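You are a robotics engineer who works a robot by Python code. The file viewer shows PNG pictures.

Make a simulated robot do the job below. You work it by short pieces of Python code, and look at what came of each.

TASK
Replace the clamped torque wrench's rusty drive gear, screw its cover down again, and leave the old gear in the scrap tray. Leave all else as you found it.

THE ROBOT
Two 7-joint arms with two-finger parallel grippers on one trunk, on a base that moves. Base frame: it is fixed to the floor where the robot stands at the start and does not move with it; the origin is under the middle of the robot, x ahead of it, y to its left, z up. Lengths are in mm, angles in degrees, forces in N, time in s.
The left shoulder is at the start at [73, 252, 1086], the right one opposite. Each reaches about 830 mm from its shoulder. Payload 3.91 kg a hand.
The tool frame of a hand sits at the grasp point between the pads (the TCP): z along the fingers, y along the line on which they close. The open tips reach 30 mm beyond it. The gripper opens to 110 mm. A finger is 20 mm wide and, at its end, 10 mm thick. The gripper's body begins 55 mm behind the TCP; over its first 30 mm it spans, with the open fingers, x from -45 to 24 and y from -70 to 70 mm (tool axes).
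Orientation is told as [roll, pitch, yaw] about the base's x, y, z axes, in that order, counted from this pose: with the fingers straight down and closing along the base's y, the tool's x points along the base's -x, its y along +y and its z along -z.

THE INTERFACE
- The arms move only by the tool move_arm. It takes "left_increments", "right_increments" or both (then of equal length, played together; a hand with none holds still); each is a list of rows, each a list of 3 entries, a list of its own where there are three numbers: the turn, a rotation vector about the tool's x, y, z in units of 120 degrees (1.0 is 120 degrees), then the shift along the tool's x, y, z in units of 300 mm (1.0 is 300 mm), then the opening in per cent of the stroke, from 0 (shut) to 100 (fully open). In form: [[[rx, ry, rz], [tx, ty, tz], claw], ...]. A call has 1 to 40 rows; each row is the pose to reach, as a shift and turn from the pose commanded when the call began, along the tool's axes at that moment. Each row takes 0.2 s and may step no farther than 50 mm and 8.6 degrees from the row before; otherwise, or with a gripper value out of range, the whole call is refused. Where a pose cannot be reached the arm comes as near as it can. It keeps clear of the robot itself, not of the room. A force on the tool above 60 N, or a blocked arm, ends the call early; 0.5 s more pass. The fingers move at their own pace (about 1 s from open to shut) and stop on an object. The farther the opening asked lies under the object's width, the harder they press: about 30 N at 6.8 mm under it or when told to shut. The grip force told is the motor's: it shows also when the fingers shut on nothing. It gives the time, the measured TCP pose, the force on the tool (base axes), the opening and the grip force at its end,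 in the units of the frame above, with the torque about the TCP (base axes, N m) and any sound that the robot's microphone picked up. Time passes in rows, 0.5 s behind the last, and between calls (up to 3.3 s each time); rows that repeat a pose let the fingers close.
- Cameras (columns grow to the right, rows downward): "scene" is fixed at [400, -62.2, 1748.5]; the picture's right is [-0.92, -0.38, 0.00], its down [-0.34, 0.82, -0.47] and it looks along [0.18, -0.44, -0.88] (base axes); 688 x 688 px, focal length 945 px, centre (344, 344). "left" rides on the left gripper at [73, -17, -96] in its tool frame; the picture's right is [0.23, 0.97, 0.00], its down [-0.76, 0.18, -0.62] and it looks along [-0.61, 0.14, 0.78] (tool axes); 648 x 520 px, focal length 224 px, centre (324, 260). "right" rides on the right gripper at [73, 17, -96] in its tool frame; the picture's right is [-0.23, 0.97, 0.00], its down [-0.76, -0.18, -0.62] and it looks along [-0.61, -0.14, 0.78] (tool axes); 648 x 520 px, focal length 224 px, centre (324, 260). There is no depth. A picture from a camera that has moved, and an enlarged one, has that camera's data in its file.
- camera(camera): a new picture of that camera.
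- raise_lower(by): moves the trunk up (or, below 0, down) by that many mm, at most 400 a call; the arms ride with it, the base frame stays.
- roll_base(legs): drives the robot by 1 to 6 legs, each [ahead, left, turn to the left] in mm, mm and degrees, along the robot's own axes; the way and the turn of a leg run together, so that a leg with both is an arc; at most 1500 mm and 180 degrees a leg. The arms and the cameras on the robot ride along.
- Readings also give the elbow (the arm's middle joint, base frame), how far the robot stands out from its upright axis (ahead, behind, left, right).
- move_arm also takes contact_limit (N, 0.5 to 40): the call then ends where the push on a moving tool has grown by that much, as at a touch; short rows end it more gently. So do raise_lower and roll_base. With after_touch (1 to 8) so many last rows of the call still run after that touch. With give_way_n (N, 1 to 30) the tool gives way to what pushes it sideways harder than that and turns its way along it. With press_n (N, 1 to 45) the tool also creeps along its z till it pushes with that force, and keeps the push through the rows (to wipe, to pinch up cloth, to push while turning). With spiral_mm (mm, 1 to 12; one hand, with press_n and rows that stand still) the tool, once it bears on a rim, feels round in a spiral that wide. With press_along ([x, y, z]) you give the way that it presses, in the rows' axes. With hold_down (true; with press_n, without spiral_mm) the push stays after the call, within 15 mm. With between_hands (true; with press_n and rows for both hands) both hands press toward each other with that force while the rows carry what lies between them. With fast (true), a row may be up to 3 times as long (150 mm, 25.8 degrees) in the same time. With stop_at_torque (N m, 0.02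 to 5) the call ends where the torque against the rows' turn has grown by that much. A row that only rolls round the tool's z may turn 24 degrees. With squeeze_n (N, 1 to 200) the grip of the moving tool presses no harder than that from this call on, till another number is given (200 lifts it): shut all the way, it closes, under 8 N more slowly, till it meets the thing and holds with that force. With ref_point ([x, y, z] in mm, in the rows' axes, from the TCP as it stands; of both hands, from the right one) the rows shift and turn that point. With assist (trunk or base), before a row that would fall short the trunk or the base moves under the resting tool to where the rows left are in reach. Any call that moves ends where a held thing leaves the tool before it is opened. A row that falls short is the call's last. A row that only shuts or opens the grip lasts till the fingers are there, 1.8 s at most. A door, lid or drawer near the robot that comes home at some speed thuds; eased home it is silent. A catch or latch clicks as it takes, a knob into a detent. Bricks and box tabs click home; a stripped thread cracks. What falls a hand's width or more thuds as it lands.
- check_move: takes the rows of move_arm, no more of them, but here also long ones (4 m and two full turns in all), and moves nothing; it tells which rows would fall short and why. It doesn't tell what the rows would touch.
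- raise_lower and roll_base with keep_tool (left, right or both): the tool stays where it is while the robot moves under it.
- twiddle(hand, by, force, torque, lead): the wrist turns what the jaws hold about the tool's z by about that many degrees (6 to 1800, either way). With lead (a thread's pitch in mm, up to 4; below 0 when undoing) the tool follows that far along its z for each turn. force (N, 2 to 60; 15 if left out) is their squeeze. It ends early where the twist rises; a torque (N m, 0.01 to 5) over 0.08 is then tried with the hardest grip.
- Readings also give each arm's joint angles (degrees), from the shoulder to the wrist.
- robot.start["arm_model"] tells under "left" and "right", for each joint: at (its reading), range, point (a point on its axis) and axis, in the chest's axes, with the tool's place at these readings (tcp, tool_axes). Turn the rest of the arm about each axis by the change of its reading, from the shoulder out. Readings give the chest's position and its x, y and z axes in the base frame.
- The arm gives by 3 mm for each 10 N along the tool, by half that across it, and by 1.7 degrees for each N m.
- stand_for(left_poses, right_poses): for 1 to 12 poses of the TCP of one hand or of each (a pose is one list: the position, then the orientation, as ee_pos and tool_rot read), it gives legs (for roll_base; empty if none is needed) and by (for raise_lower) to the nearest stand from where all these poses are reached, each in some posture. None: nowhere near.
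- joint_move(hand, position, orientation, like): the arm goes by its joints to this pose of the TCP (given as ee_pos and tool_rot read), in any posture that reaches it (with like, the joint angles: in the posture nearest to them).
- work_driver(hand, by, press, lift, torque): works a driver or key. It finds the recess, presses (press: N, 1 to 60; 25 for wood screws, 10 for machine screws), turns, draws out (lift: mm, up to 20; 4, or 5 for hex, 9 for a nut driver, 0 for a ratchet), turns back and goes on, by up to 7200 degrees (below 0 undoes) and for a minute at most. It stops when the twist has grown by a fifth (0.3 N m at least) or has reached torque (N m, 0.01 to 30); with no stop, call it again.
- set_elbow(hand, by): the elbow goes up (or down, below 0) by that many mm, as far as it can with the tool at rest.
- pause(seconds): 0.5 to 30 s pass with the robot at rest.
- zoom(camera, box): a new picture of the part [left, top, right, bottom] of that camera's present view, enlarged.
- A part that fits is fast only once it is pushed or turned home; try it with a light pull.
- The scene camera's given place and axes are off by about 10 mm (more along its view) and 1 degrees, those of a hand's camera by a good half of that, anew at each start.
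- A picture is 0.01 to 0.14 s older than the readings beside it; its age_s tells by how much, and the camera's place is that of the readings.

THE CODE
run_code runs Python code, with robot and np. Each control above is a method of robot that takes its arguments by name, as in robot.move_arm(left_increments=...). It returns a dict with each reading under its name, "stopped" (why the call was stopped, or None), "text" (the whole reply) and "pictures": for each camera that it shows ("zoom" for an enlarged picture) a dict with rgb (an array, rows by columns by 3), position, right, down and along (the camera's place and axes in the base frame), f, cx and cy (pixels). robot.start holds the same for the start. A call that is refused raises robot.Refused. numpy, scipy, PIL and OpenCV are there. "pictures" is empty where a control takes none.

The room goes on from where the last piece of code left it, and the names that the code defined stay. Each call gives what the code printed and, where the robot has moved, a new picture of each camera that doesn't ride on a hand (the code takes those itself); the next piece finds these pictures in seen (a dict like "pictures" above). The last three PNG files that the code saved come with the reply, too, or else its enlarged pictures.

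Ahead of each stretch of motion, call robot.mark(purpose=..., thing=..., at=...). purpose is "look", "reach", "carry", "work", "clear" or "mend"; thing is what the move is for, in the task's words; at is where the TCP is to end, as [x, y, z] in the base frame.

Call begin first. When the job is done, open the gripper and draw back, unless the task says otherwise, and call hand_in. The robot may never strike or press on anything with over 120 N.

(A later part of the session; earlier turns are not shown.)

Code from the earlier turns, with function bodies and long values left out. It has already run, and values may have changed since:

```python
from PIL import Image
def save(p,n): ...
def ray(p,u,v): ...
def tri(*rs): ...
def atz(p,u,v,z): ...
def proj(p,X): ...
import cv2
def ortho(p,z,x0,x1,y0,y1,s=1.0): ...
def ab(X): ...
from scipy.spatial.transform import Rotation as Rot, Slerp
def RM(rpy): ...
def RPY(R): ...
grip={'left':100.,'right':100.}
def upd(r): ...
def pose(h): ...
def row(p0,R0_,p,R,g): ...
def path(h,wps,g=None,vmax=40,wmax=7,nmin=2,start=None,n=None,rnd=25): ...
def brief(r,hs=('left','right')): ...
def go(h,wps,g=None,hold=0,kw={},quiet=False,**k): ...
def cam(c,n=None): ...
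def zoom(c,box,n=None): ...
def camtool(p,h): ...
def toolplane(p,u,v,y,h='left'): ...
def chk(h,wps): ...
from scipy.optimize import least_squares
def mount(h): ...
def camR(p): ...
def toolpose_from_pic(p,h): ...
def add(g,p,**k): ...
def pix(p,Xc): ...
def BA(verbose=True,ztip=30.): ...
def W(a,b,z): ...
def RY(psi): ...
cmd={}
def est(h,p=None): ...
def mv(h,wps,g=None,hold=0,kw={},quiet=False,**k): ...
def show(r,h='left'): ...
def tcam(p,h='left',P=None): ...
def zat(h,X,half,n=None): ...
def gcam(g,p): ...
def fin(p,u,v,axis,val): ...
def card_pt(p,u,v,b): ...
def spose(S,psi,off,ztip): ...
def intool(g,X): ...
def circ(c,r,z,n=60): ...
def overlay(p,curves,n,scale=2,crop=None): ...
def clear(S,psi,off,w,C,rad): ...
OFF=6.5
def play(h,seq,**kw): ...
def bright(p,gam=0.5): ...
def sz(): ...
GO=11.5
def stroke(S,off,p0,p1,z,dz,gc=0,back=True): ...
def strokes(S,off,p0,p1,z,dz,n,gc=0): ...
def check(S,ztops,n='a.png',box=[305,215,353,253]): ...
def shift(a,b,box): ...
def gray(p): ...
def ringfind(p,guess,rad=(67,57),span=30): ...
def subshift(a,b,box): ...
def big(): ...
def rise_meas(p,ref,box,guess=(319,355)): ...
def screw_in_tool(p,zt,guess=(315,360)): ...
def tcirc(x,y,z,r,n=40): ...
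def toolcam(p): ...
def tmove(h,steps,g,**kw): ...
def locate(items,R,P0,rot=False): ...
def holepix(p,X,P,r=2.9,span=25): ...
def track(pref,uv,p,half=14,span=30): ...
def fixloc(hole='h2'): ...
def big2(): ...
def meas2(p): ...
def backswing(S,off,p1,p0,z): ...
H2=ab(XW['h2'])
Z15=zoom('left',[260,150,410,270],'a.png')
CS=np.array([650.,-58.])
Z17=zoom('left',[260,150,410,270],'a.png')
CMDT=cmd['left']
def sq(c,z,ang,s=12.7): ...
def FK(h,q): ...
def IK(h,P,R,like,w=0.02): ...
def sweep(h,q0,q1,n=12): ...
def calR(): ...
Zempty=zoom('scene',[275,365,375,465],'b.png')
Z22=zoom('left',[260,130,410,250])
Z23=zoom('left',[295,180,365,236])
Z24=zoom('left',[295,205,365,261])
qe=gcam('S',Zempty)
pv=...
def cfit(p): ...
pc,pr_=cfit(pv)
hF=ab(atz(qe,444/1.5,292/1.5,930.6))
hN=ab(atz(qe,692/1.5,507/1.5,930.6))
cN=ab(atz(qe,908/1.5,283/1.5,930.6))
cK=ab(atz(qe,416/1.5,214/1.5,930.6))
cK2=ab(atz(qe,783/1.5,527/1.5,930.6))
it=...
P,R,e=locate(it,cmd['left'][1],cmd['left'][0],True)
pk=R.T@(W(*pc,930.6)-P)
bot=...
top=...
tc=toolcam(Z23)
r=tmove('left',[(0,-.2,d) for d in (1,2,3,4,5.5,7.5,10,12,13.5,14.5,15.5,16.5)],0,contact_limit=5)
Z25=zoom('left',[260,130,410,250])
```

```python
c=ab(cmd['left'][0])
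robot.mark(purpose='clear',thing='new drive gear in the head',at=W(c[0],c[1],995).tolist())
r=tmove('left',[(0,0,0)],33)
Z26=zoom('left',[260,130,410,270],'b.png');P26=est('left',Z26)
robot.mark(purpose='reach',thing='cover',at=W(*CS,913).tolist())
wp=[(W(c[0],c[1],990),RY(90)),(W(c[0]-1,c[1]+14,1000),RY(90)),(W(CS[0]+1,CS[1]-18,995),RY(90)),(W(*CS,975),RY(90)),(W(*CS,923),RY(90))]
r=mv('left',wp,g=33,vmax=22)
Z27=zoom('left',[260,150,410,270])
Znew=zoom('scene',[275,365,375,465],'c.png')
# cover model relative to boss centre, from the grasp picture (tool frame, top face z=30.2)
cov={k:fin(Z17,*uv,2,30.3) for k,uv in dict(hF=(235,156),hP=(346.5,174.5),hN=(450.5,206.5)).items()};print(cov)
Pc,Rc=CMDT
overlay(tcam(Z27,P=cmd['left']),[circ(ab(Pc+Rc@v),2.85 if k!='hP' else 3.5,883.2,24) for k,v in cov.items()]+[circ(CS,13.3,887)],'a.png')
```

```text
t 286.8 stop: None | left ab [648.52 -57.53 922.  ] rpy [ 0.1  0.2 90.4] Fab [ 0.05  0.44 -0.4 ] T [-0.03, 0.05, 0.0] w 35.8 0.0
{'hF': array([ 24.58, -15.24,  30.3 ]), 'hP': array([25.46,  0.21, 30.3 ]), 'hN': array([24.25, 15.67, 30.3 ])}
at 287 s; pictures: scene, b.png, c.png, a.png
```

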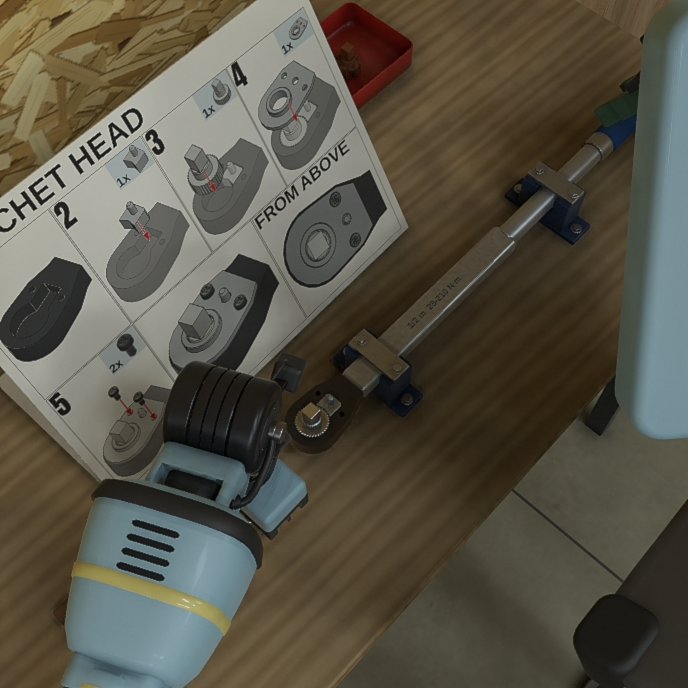

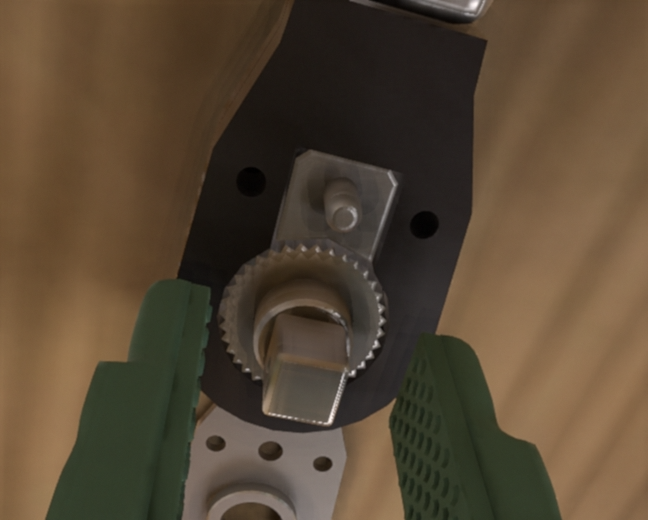

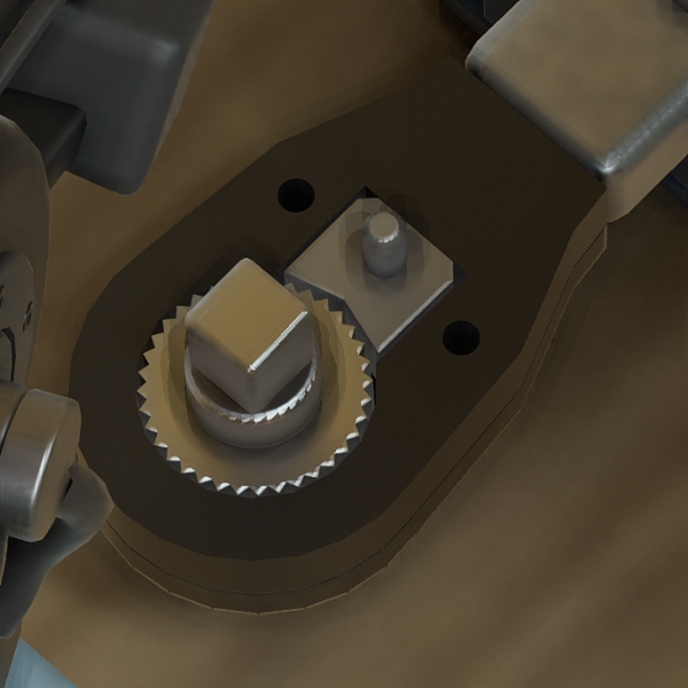

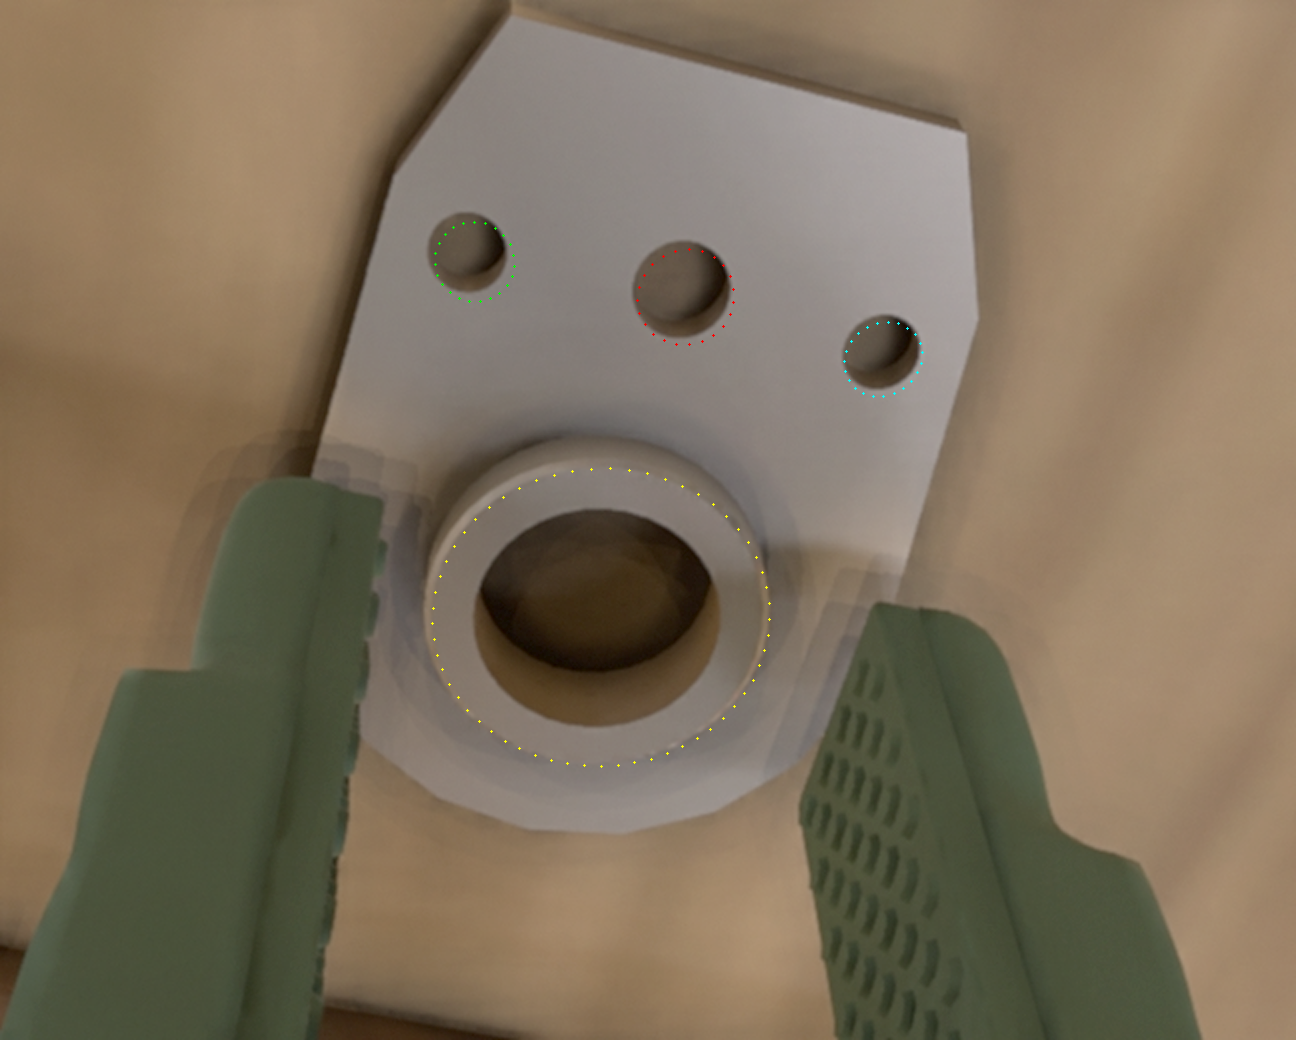

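```python
r=tmove('left',[(.3,-.2,d) for d in (3,5.5,7.3,8.5,9.3,9.9)],33,contact_limit=5);show(r)
r=tmove('left',[(0,0,0),(0,0,0)],0);show(r)
Z28=zoom('left',[260,150,410,270],'a.png');print(ab(cmd['left'][0]))
print([track(Z17,uv,Z28,30,25) for uv in [(235,156),(346.5,174.5),(450.5,206.5)]])
```

```text
t 288.3 stop: None | left ab [651.11 -57.62 913.3 ] rpy [ 0.   0.2 90.4] Fab [-0.79  0.98  2.2 ] T [0.03, 0.02, 0.03] w 35.8 0.4
t 289.1 stop: None | left ab [650.87 -57.82 913.5 ] rpy [-0.1  0.1 90.3] Fab [-0.75  0.57  3.1 ] T [0.05, -0.05, 0.04] w 25.5 29.9
[650.2 -58.3 913.1]
[(array([235.4 , 155.65], dtype=float32), 0.9966680407524109), (array([346.8 , 174.42], dtype=float32), 0.9982215762138367), (array([450.66, 206.62], dtype=float32), 0.9989331960678101)]
at 289 s; pictures: scene, a.png
```

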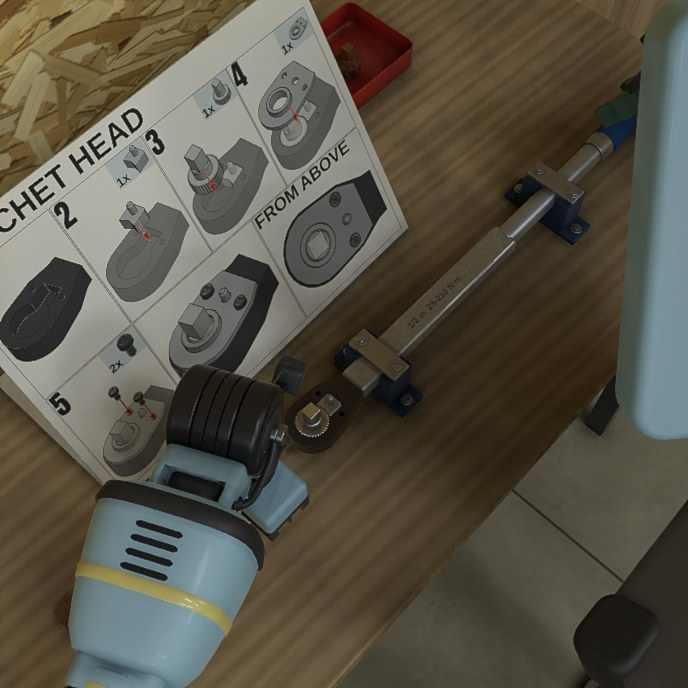

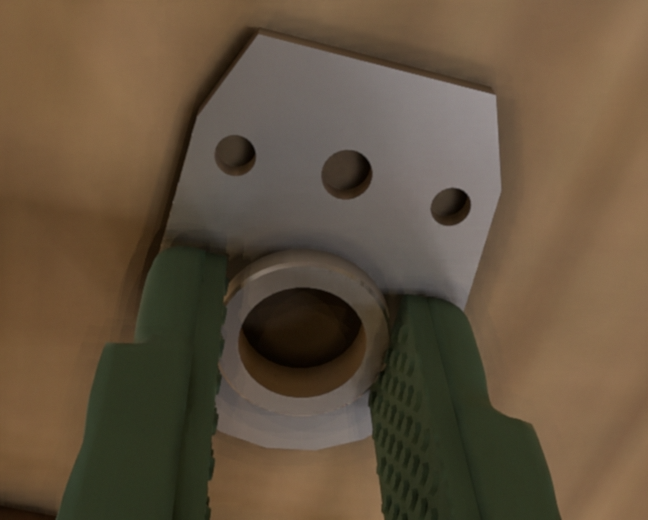

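```python
c=ab(cmd['left'][0]);CC=np.array([656.7,-148.3])
robot.mark(purpose='carry',thing='cover onto the head',at=W(*CC,963.5).tolist())
wp=[(W(c[0],c[1],980),RY(90)),(W(c[0]+1,c[1]-14,1000),RY(90)),(W(CC[0]-.5,CC[1]+12,1002),RY(90)),(W(*CC,997),RY(90)),(W(*CC,989),RY(90))]
r=mv('left',wp,g=0,vmax=18)
Z29=zoom('left',[250,90,450,250]);Z30=zoom('left',[295,200,365,256])
q=tcam(Z29,P=cmd['left'])
overlay(q,[[W(*cN),W(*cK),W(*cK2)],sq([656.9,-147.9],953.3,-.3)],'a.png')
Image.fromarray(cv2.resize(bright(Z30,.7),None,fx=2,fy=2,interpolation=cv2.INTER_CUBIC)).save('b.png')
print(cN,[proj(q,W(*x)) for x in (cN,cK,cK2)])
```

```text
t 291.9 stop: None | left ab [ 655.52 -147.36  987.6 ] rpy [ 0.   0.2 90.3] Fab [ 0.12  0.26 -1.  ] T [-0.01, 0.02, -0.01] w 25.5 30.1
[ 641.2  -201.35  930.6 ] [array([399.16, 150.37]), array([181.42, 237.32]), array([390.69, 289.8 ])]
at 292 s; pictures: scene, a.png, b.png
```

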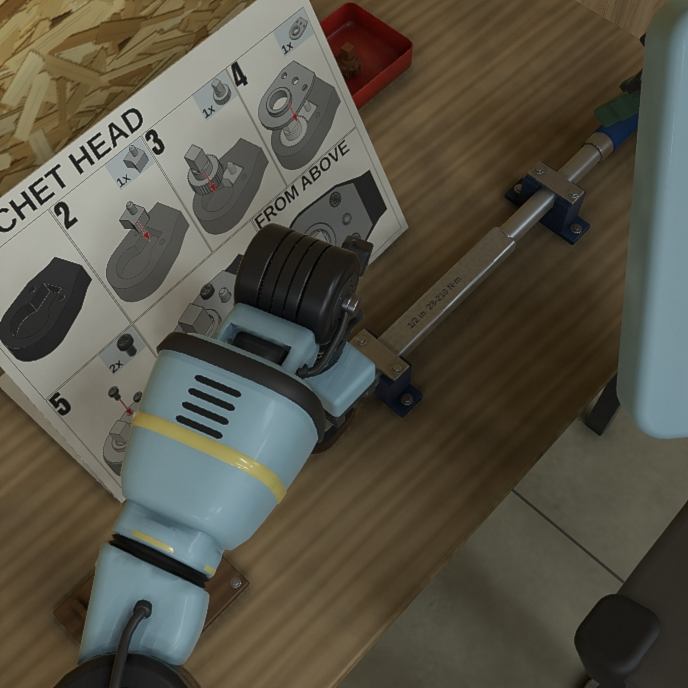

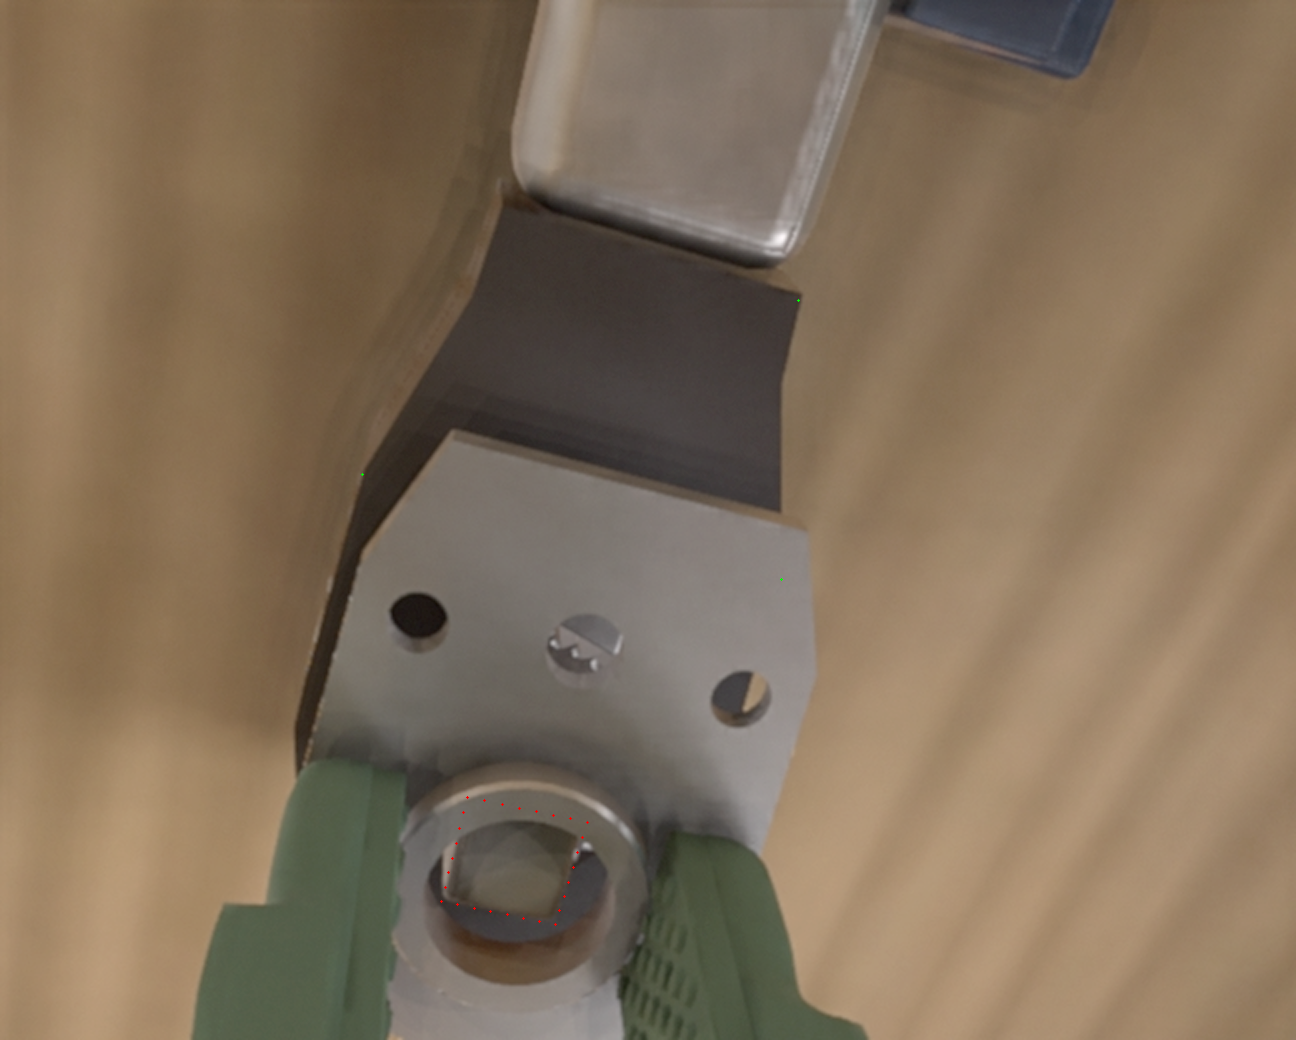

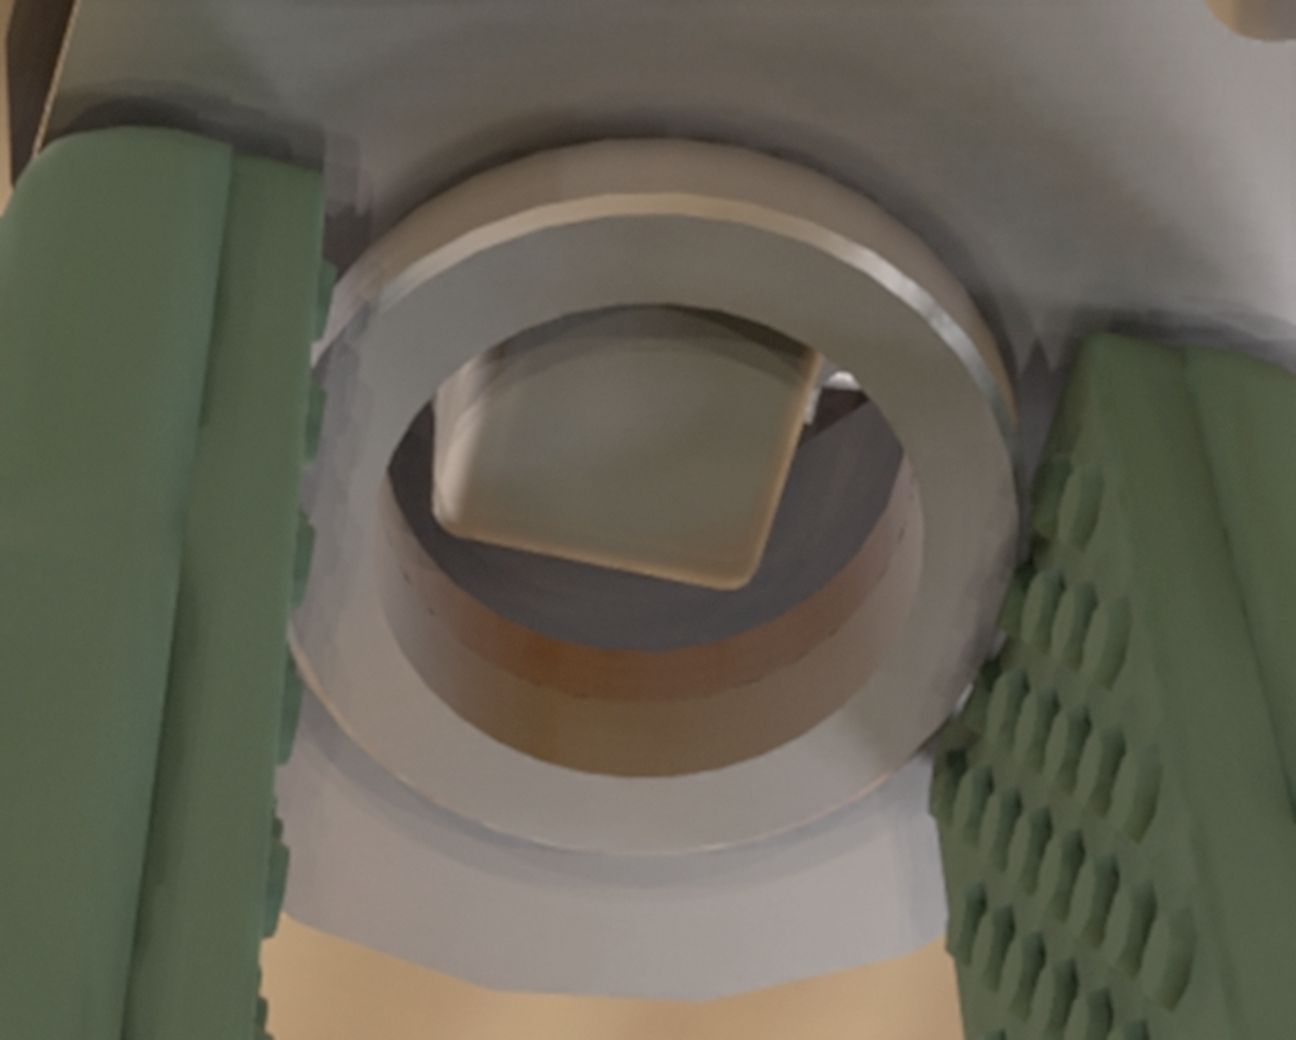

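```python
bt=np.array([fin(Z30,u/2,v/2,2,26.5)[:2] for u,v in [(650,303),(800,340),(903,440),(924,520),(860,680),(760,755),(640,777),(500,740),(405,650),(379,540),(410,430),(520,338)]]);print('bore top',cfit(bt))
bb=np.array([fin(Z30,u/2,v/2,2,33.3)[:2] for u,v in [(388,465),(420,550),(500,615),(640,651),(780,615),(860,540),(903,455)]]);print('bore bottom',cfit(bb))
for z in (34.5,35.5,36.5):
    a_=fin(Z30,439/2,533/2,2,z);b_=fin(Z30,749/2,593/2,2,z);print(z,a_,b_,(a_+b_)/2+[6.35,0,0],np.linalg.norm(a_-b_))
P,R,e=locate([(Z29,W(*cN),(801/2,293.5/2)),(Z29,W(*cK),(363/2,470/2))],cmd['left'][1],cmd['left'][0]);print(ab(P),e,R.T@(W(*pc,953.3)-P))
```

```text
bore top (array([-0.01,  0.21]), np.float64(9.595390682948914))
bore bottom (array([ 0.83, -0.17]), np.float64(9.471929926761462))
34.5 [-5.77 -6.34 34.5 ] [-5.72  5.59 34.5 ] [ 0.61 -0.37 34.5 ] 11.924828241704931
35.5 [-6.36 -6.23 35.5 ] [-6.31  5.78 35.5 ] [ 0.01 -0.22 35.5 ] 12.014208393137508
36.5 [-6.96 -6.13 36.5 ] [-6.91  5.98 36.5 ] [-0.58 -0.08 36.5 ] 12.10358854457008
[ 656.62 -147.61  988.36] [ 0.1  0.3 -0.1 -0.3] [ 0.34 -0.25 35.06]
at 292 s; pictures: none, as the robot has not moved
```

```python
r=tmove('left',[(.2,-.3,d) for d in (1,2,3.5,6,9.5,12.5,14.5,16,17.5,19.5,22,24,25.3,26.3,27)],0,contact_limit=5);show(r)
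print(ab(cmd['left'][0]))
Z31=zoom('left',[260,150,410,270])
Image.fromarray(np.concatenate([bright(Z15,.7),bright(Z31,.7)],1)).save('a.png')
```

```text
t 295.1 stop: None | left ab [ 657.26 -147.46  963.2 ] rpy [-0.2  0.1 90.3] Fab [-0.56 -0.21  5.  ] T [0.02, -0.09, -0.01] w 25.5 30.1
[ 657.  -148.5  962. ]
at 295 s; pictures: scene, a.png
```

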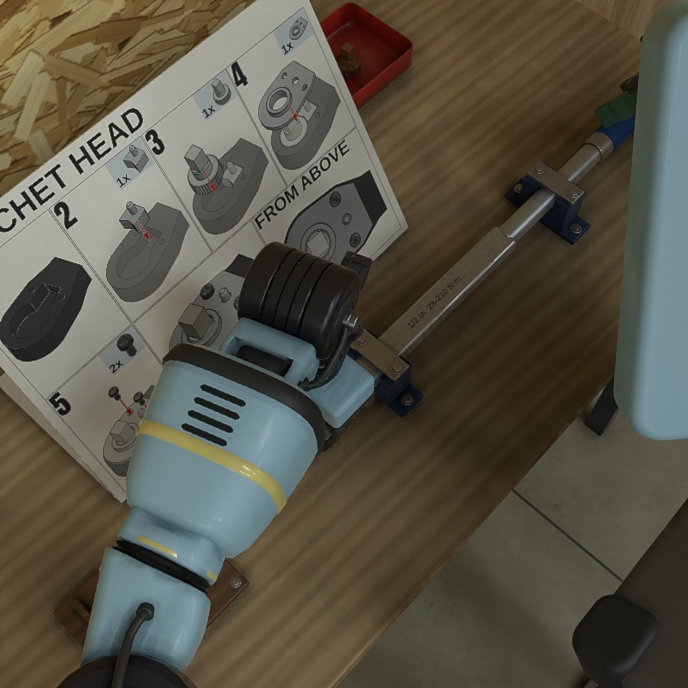

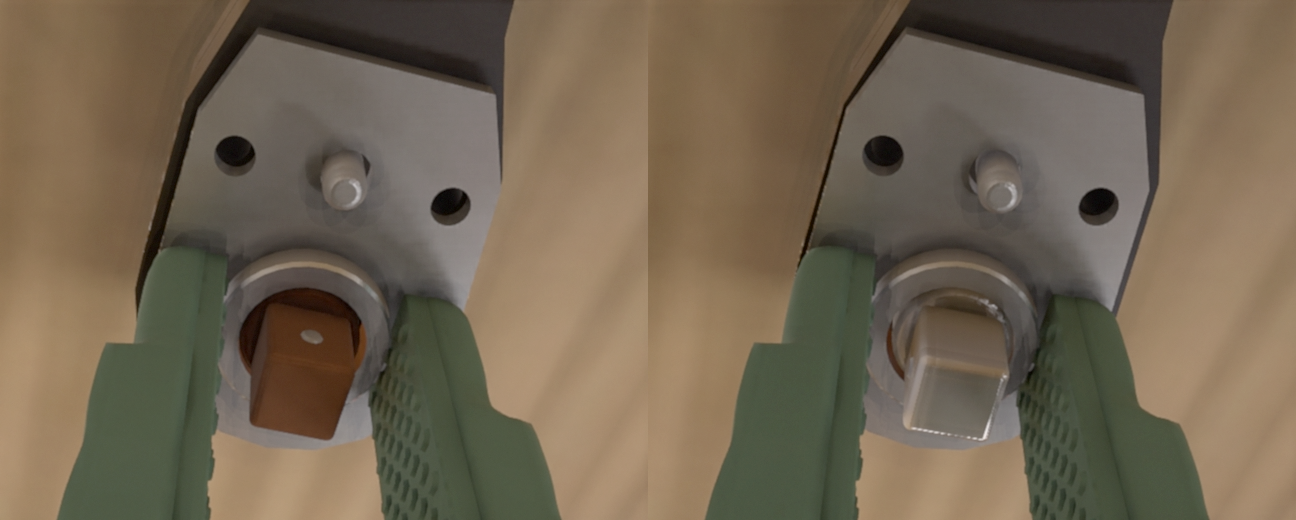

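```python
Z32=zoom('left',[270,110,420,230]);Image.fromarray(cv2.resize(bright(Z32,.6),None,fx=2,fy=2,interpolation=cv2.INTER_CUBIC)).save('a.png')
za=zoom('left',[296,171,336,203]);zb=zoom('left',[346,182,386,214])
Image.fromarray(np.concatenate([bright(za,.4),bright(zb,.4)],1)).save('b.png')
```

```text
at 295 s; pictures: a.png, b.png
```

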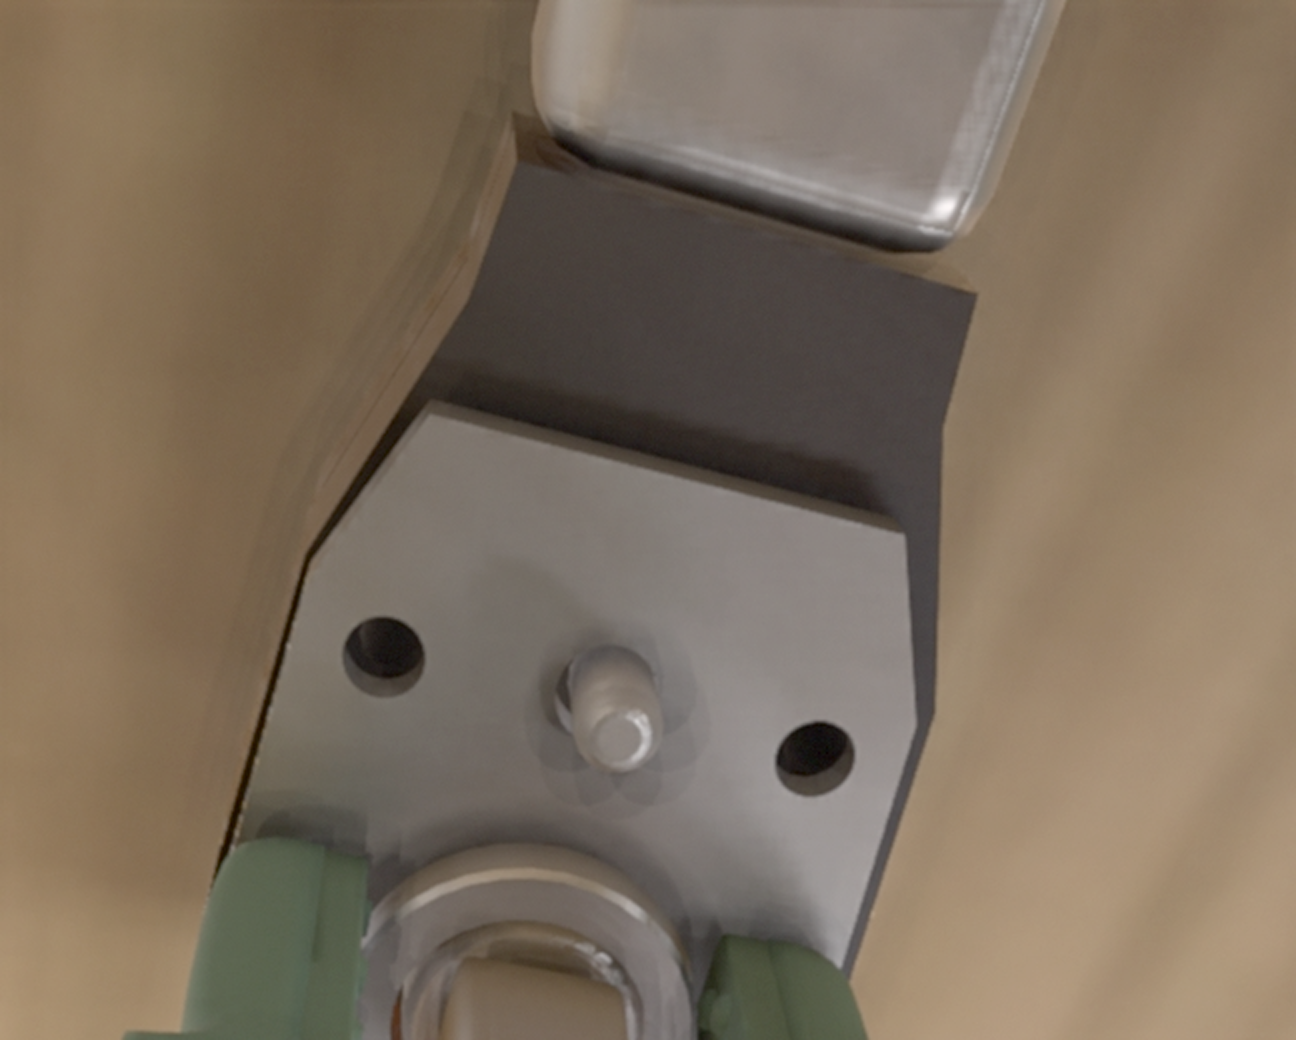

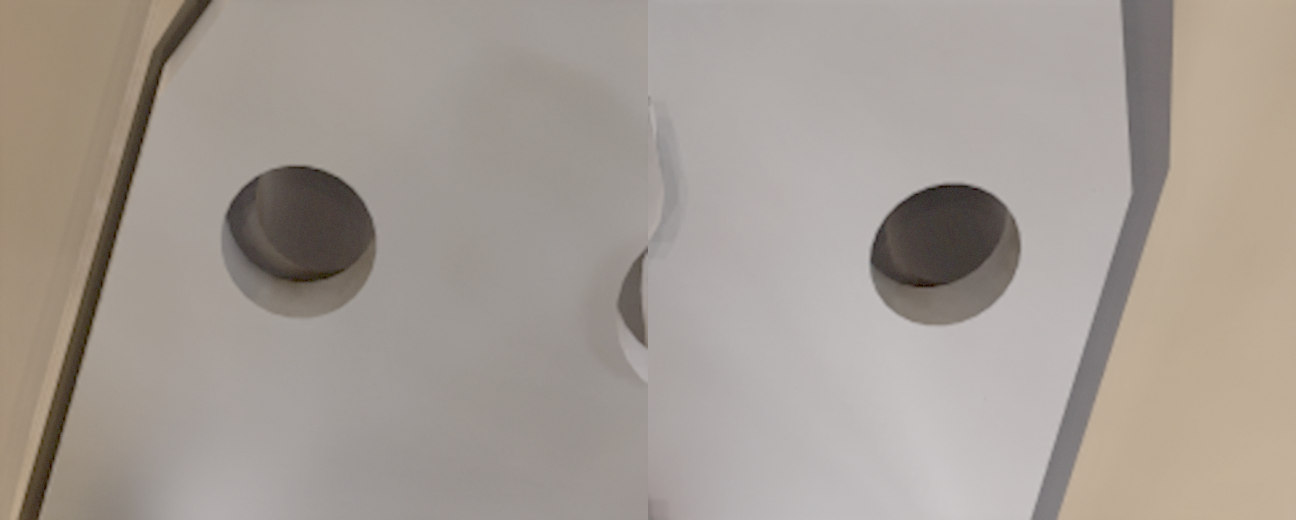

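```python
cN2=ab(atz(qe,674/1.5,83/1.5,930.6))
it=[(Z32,W(*cN),(977/2,293/2)),(Z32,W(*cN2),(517/2,160/2)),(Z32,W(*cK),(304/2,552/2)),(Z32,W(*cK2),(934/2,716/2))]
P,R,e=locate(it,cmd['left'][1],cmd['left'][0],True);print(ab(P),RPY(R),e)
print('body holes',R.T@(W(*hF)-P),R.T@(W(*hN)-P),'pocket',R.T@(W(*pc,930.6)-P))
print('cover holes',fin(Z32,384/2,657/2,2,30.3),fin(Z32,815.5/2,759/2,2,30.3))
# direct: body hole edge vs cover hole
for z_,pts,top in ((za,[(258,180),(256,205),(265,235),(285,260),(315,277)],(299,242)),(zb,[(885,225),(888,250),(903,272),(930,284)],(945,254))):
    off=0 if z_ is za else 648
    pp=np.array([fin(z_,u-off,v,2,33.3)[:2] for u,v in pts]);s=least_squares(lambda c:np.linalg.norm(pp-c,axis=1)-2.5,pp.mean(0)+[1,2]);print(s.x,fin(z_,top[0]-off,top[1],2,30.3))
```

```text
[ 657.33 -147.43  964.66] [-0.08  0.03 69.77] [-0.7  1.4  0.1 -0.1 -1.2  0.6  1.9 -2.2]
body holes [ 24.84 -14.62  34.09] [24.07 16.62 34.05] pocket [ 0.5   0.51 34.06]
cover holes [ 24.63 -15.22  30.3 ] [24.23 15.74 30.3 ]
[ 24.92 -14.48] [ 24.62 -15.22  30.3 ]
[24.29 16.3 ] [24.25 15.69 30.3 ]
at 295 s; pictures: none, as the robot has not moved
```

```python
robot.mark(purpose='carry',thing='cover (line up its holes)',at=cmd['left'][0].tolist())
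r=tmove('left',[(0.1,.7,-.9),(0.1,.7,-.9)],0);show(r)
za=zoom('left',[296,171,336,203]);zb=zoom('left',[346,182,386,214])
Image.fromarray(np.concatenate([bright(za,.4),bright(zb,.4)],1)).save('b.png')
```

```text
t 295.6 stop: None | left ab [ 656.96 -147.79  963.2 ] rpy [-0.1  0.1 90.3] Fab [1.58 0.06 2.4 ] T [-0.02, -0.07, -0.01] w 25.5 30.1
at 296 s; pictures: scene, b.png
```

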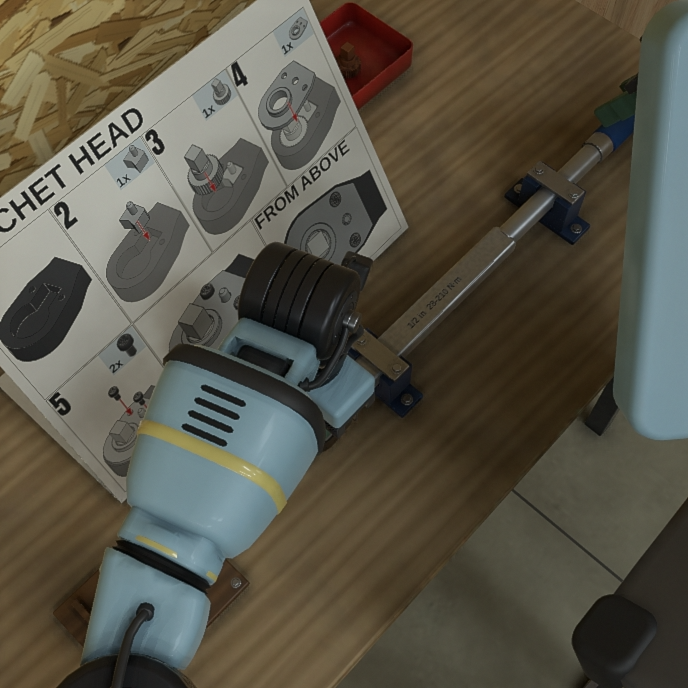

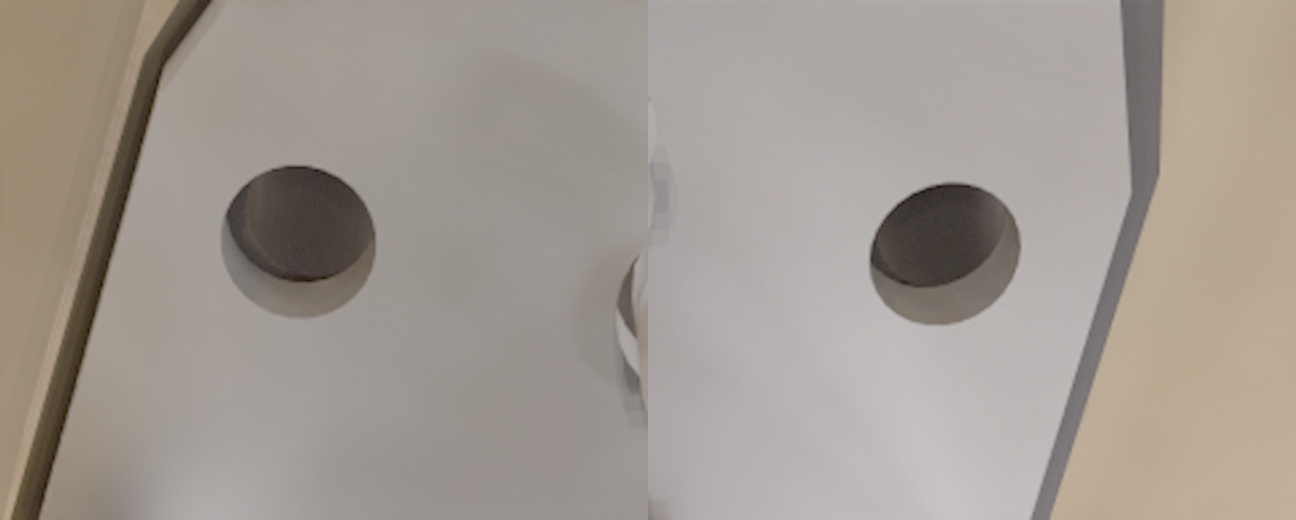

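```python
r=tmove('left',[(0,.1,-.8),(0,.1,-.8)],0);show(r)
za=zoom('left',[296,171,336,203]);zb=zoom('left',[346,182,386,214])
Image.fromarray(np.concatenate([bright(za,.4),bright(zb,.4)],1)).save('b.png')
```

```text
t 296.1 stop: None | left ab [ 657.2  -146.42  963.7 ] rpy [-0.1  0.2 90.2] Fab [0.91 0.13 2.1 ] T [0.04, -0.06, 0.01] w 25.5 30.3
at 296 s; pictures: scene, b.png
```

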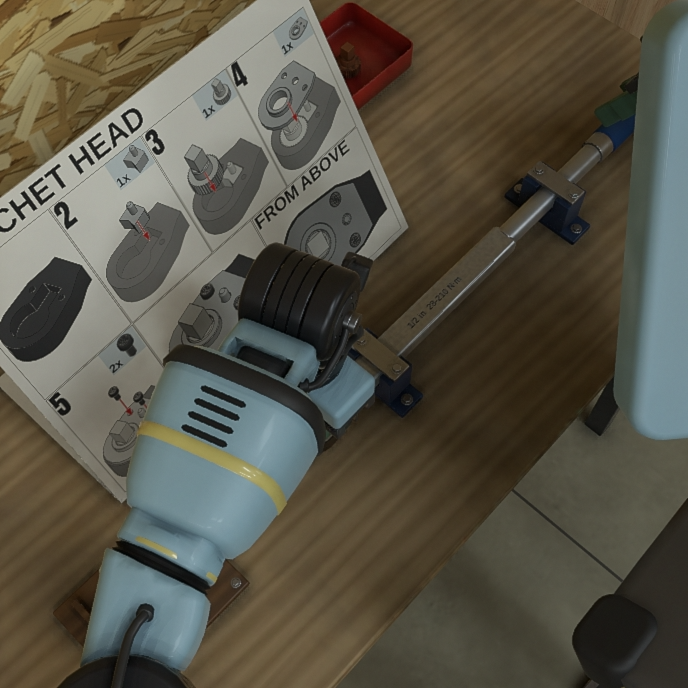

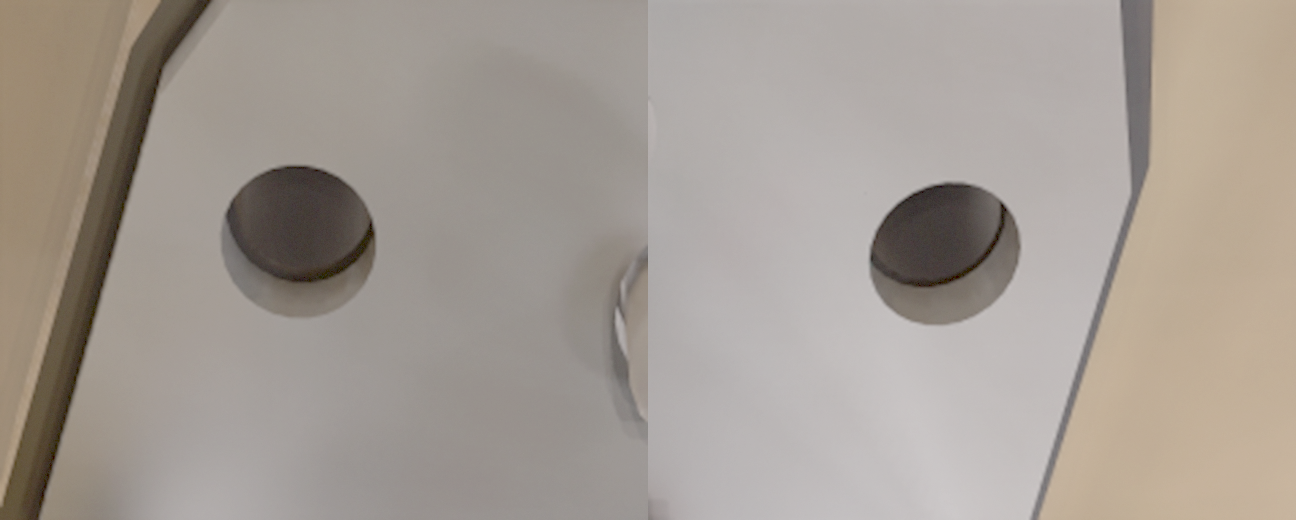

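```python
c=ab(cmd['left'][0])
robot.mark(purpose='clear',thing='cover on the head',at=W(c[0],c[1],995).tolist())
r=tmove('left',[(0,0,0)],30);show(r)
za=zoom('left',[296,171,336,203]);zb=zoom('left',[346,182,386,214])
Image.fromarray(np.concatenate([bright(za,.4),bright(zb,.4)],1)).save('b.png')
tg=spose(H2[:2],0,-OFF,910)
robot.mark(purpose='reach',thing='cover screw in the block',at=spose(H2[:2],0,-OFF,903)[0].tolist())
wp=[(W(c[0],c[1],992),RY(90)),(W(c[0]-1,c[1]+16,1003),RY(84)),(W(640,50,985),RY(18)),(W(633,100,965),RY(1)),spose(H2[:2],0,-OFF,922),tg]
rows=path('left',wp,g=GO,vmax=25,start=cmd['left'])
for i in range(3): rows[i][2]=30
r=upd(robot.move_arm(left_increments=rows));grip['left']=GO;cmd['left']=tg;show(r)
p=big2();overlay(tcam(p,P=cmd['left']),[circ(H2,3.6,H2[2]+6,40)],'a.png',scale=1)
rg=ringfind(p,proj(tcam(p,P=cmd['left']),W(H2[0],H2[1],H2[2]+6)),rad=(68,62),span=45);print(rg,fin(p,rg[1]+.5,rg[2]+.5,2,940-H2[2]-6))
Zcov=zoom('scene',[275,365,375,465],'c.png')
```

```text
t 296.7 stop: None | left ab [ 657.03 -146.27  963.6 ] rpy [-0.1  0.1 90.2] Fab [1.   0.48 3.1 ] T [0.02, 0.06, 0.02] w 33.5 0.1
t 300.5 stop: None | left ab [631.92 107.94 938.6 ] rpy [-0.4  0.  -0. ] Fab [ 0.22 -0.02 -0.1 ] T [0.02, 0.02, 0.03] w 12.5 0.2
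(np.float32(16.453203), np.float64(355.4108005137234), np.float64(319.9843770892394)) [ 6.31  0.07 33.67]
at 301 s; pictures: scene, b.png, a.png, c.png
```

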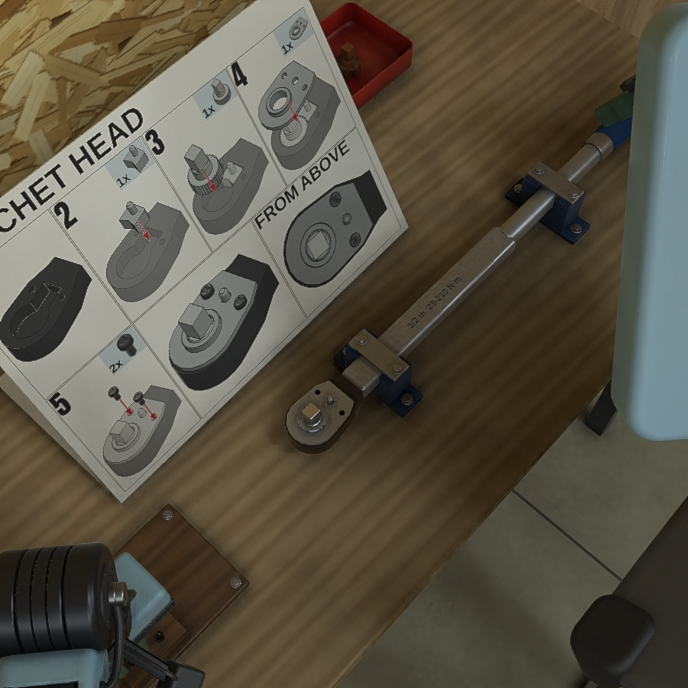

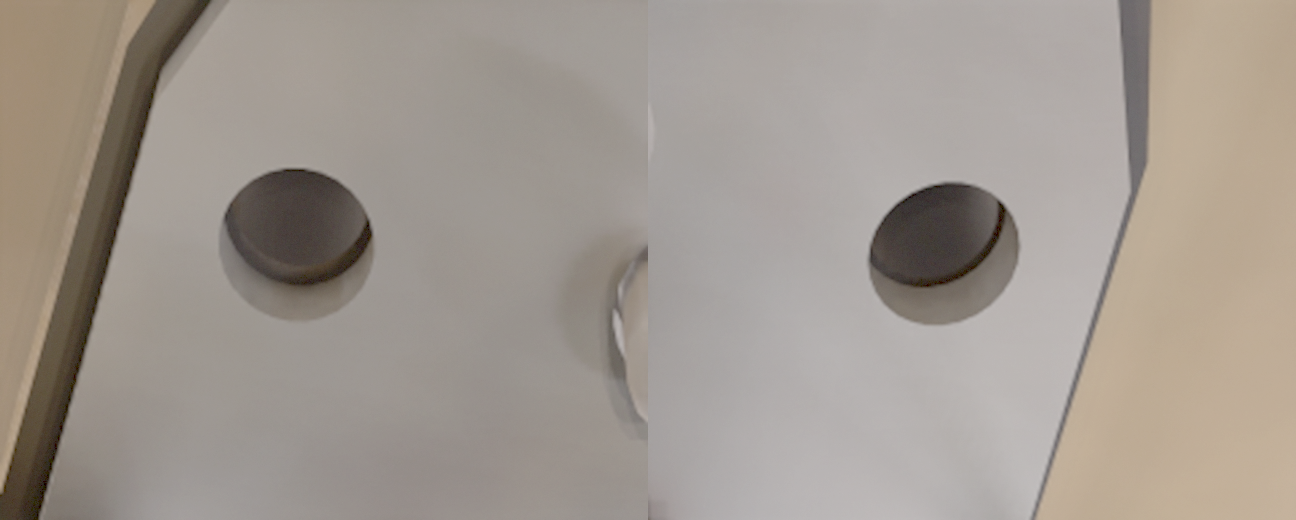

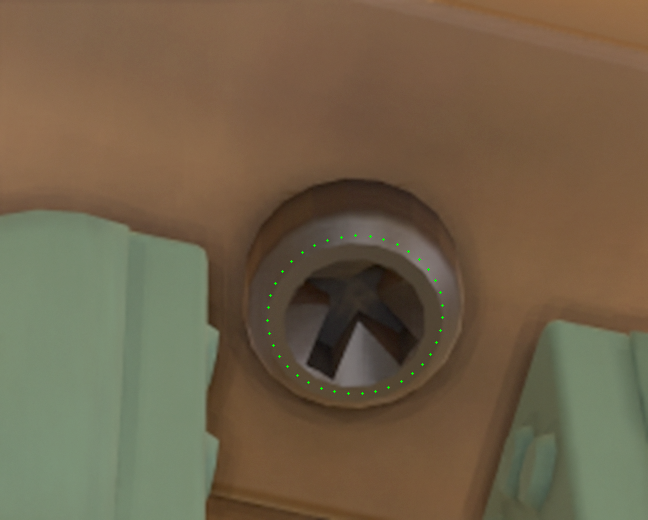

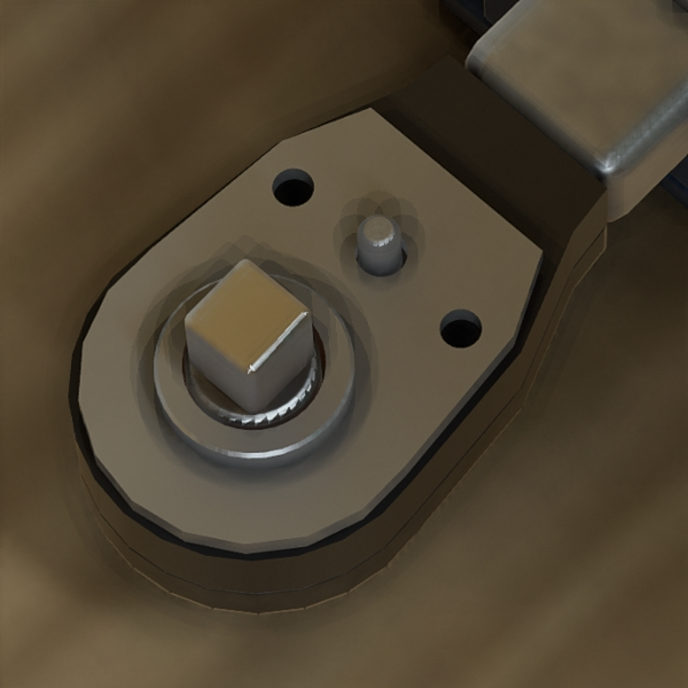

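```python
qc=gcam('S',Zcov);print('cover holes',ab(atz(qc,293,187,934)),ab(atz(qc,461,328,934)),'body',hF,hN)
r=tmove('left',[(0.1,.2,3),(0.1,.2,5.5),(0.1,.2,6.3)],GO,contact_limit=5);show(r)
r=tmove('left',[(0,0,0),(0,0,0)],0);show(r)
p=big2();overlay(toolcam(p),[tcirc(6.5,-.2,26.5,3.6),tcirc(6.5,-.2,30.3,4.5)],'a.png',scale=1);print(ab(cmd['left'][0]))
```

```text
cover holes [ 672.06 -171.7   934.  ] [ 640.87 -171.57  934.  ] body [ 672.12 -172.21  930.6 ] [ 640.87 -171.59  930.6 ]
t 301.4 stop: None | left ab [631.24 108.32 932.4 ] rpy [-0.4 -0.1 -0. ] Fab [0.91 0.13 0.8 ] T [0.01, -0.05, -0.04] w 12.5 0.5
t 302.2 stop: None | left ab [631.15 108.29 932.4 ] rpy [-0.4 -0.1 -0. ] Fab [ 0.32 -0.84 -0.2 ] T [0.0, 0.01, -0.04] w 7.8 29.7
[632.16 108.41 933.7 ]
at 302 s; pictures: scene, a.png
```

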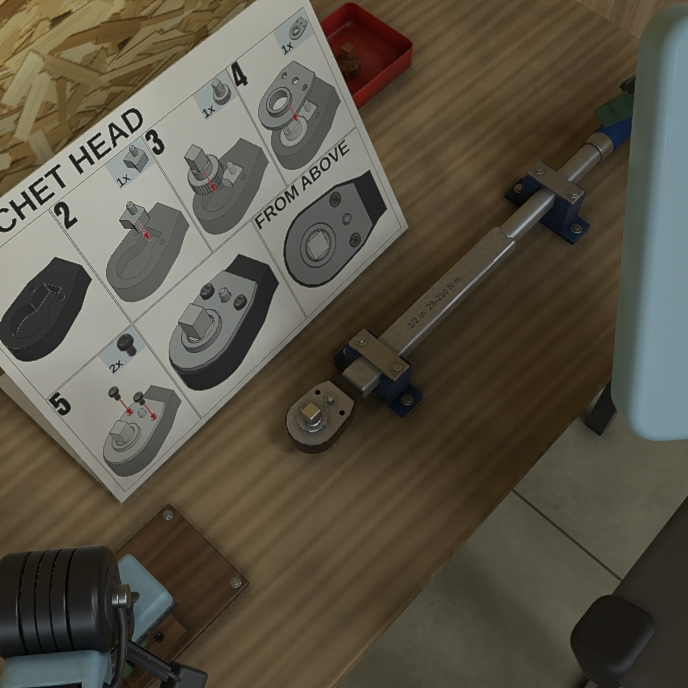

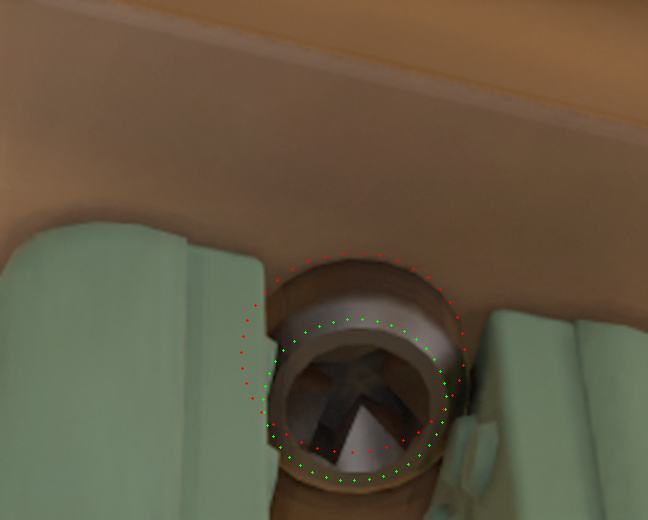

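```python
HF=np.array([672.1,-171.85]);HN=np.array([640.87,-171.58])
c=ab(cmd['left'][0])
robot.mark(purpose='carry',thing='cover screw to the far hole',at=spose(HF,-3,-OFF,937)[0].tolist())
wp=[(W(c[0],c[1],952),RY(0)),(W(c[0]+3,c[1]-22,985),RY(0)),(W(668,-100,1012),RY(-2)),spose(HF+[0,6],-3,-OFF,976),spose(HF,-3,-OFF,964),spose(HF,-3,-OFF,949.7)]
r=mv('left',wp,g=0,vmax=25)
Z33=zoom('left',[270,135,400,239]);p=big2()
q=tcam(Z33,P=cmd['left'])
overlay(q,[circ(HF,2.85,934,24),circ(HN,2.85,934,24),circ([656.9,-148.1],13.4,937.7)],'a.png')
overlay(toolcam(p),[tcirc(6.2,-.1,26.5,3.6),tcirc(6.2,-.1,39.1,2.4),tcirc(6.2,-.1,45,2.85)],'b.png',scale=1)
print(holepix(Z33,W(*HN,934),cmd['left'],2.85))
```

```text
t 305.8 stop: None | left ab [ 679.34 -171.66  978.6 ] rpy [-0.2 -0.1 -2.6] Fab [-0.51  0.23 -0.2 ] T [-0.01, 0.0, 0.01] w 7.8 29.8
(array([351.95, 131.57]), np.float32(19.468597))
at 306 s; pictures: scene, a.png, b.png
```

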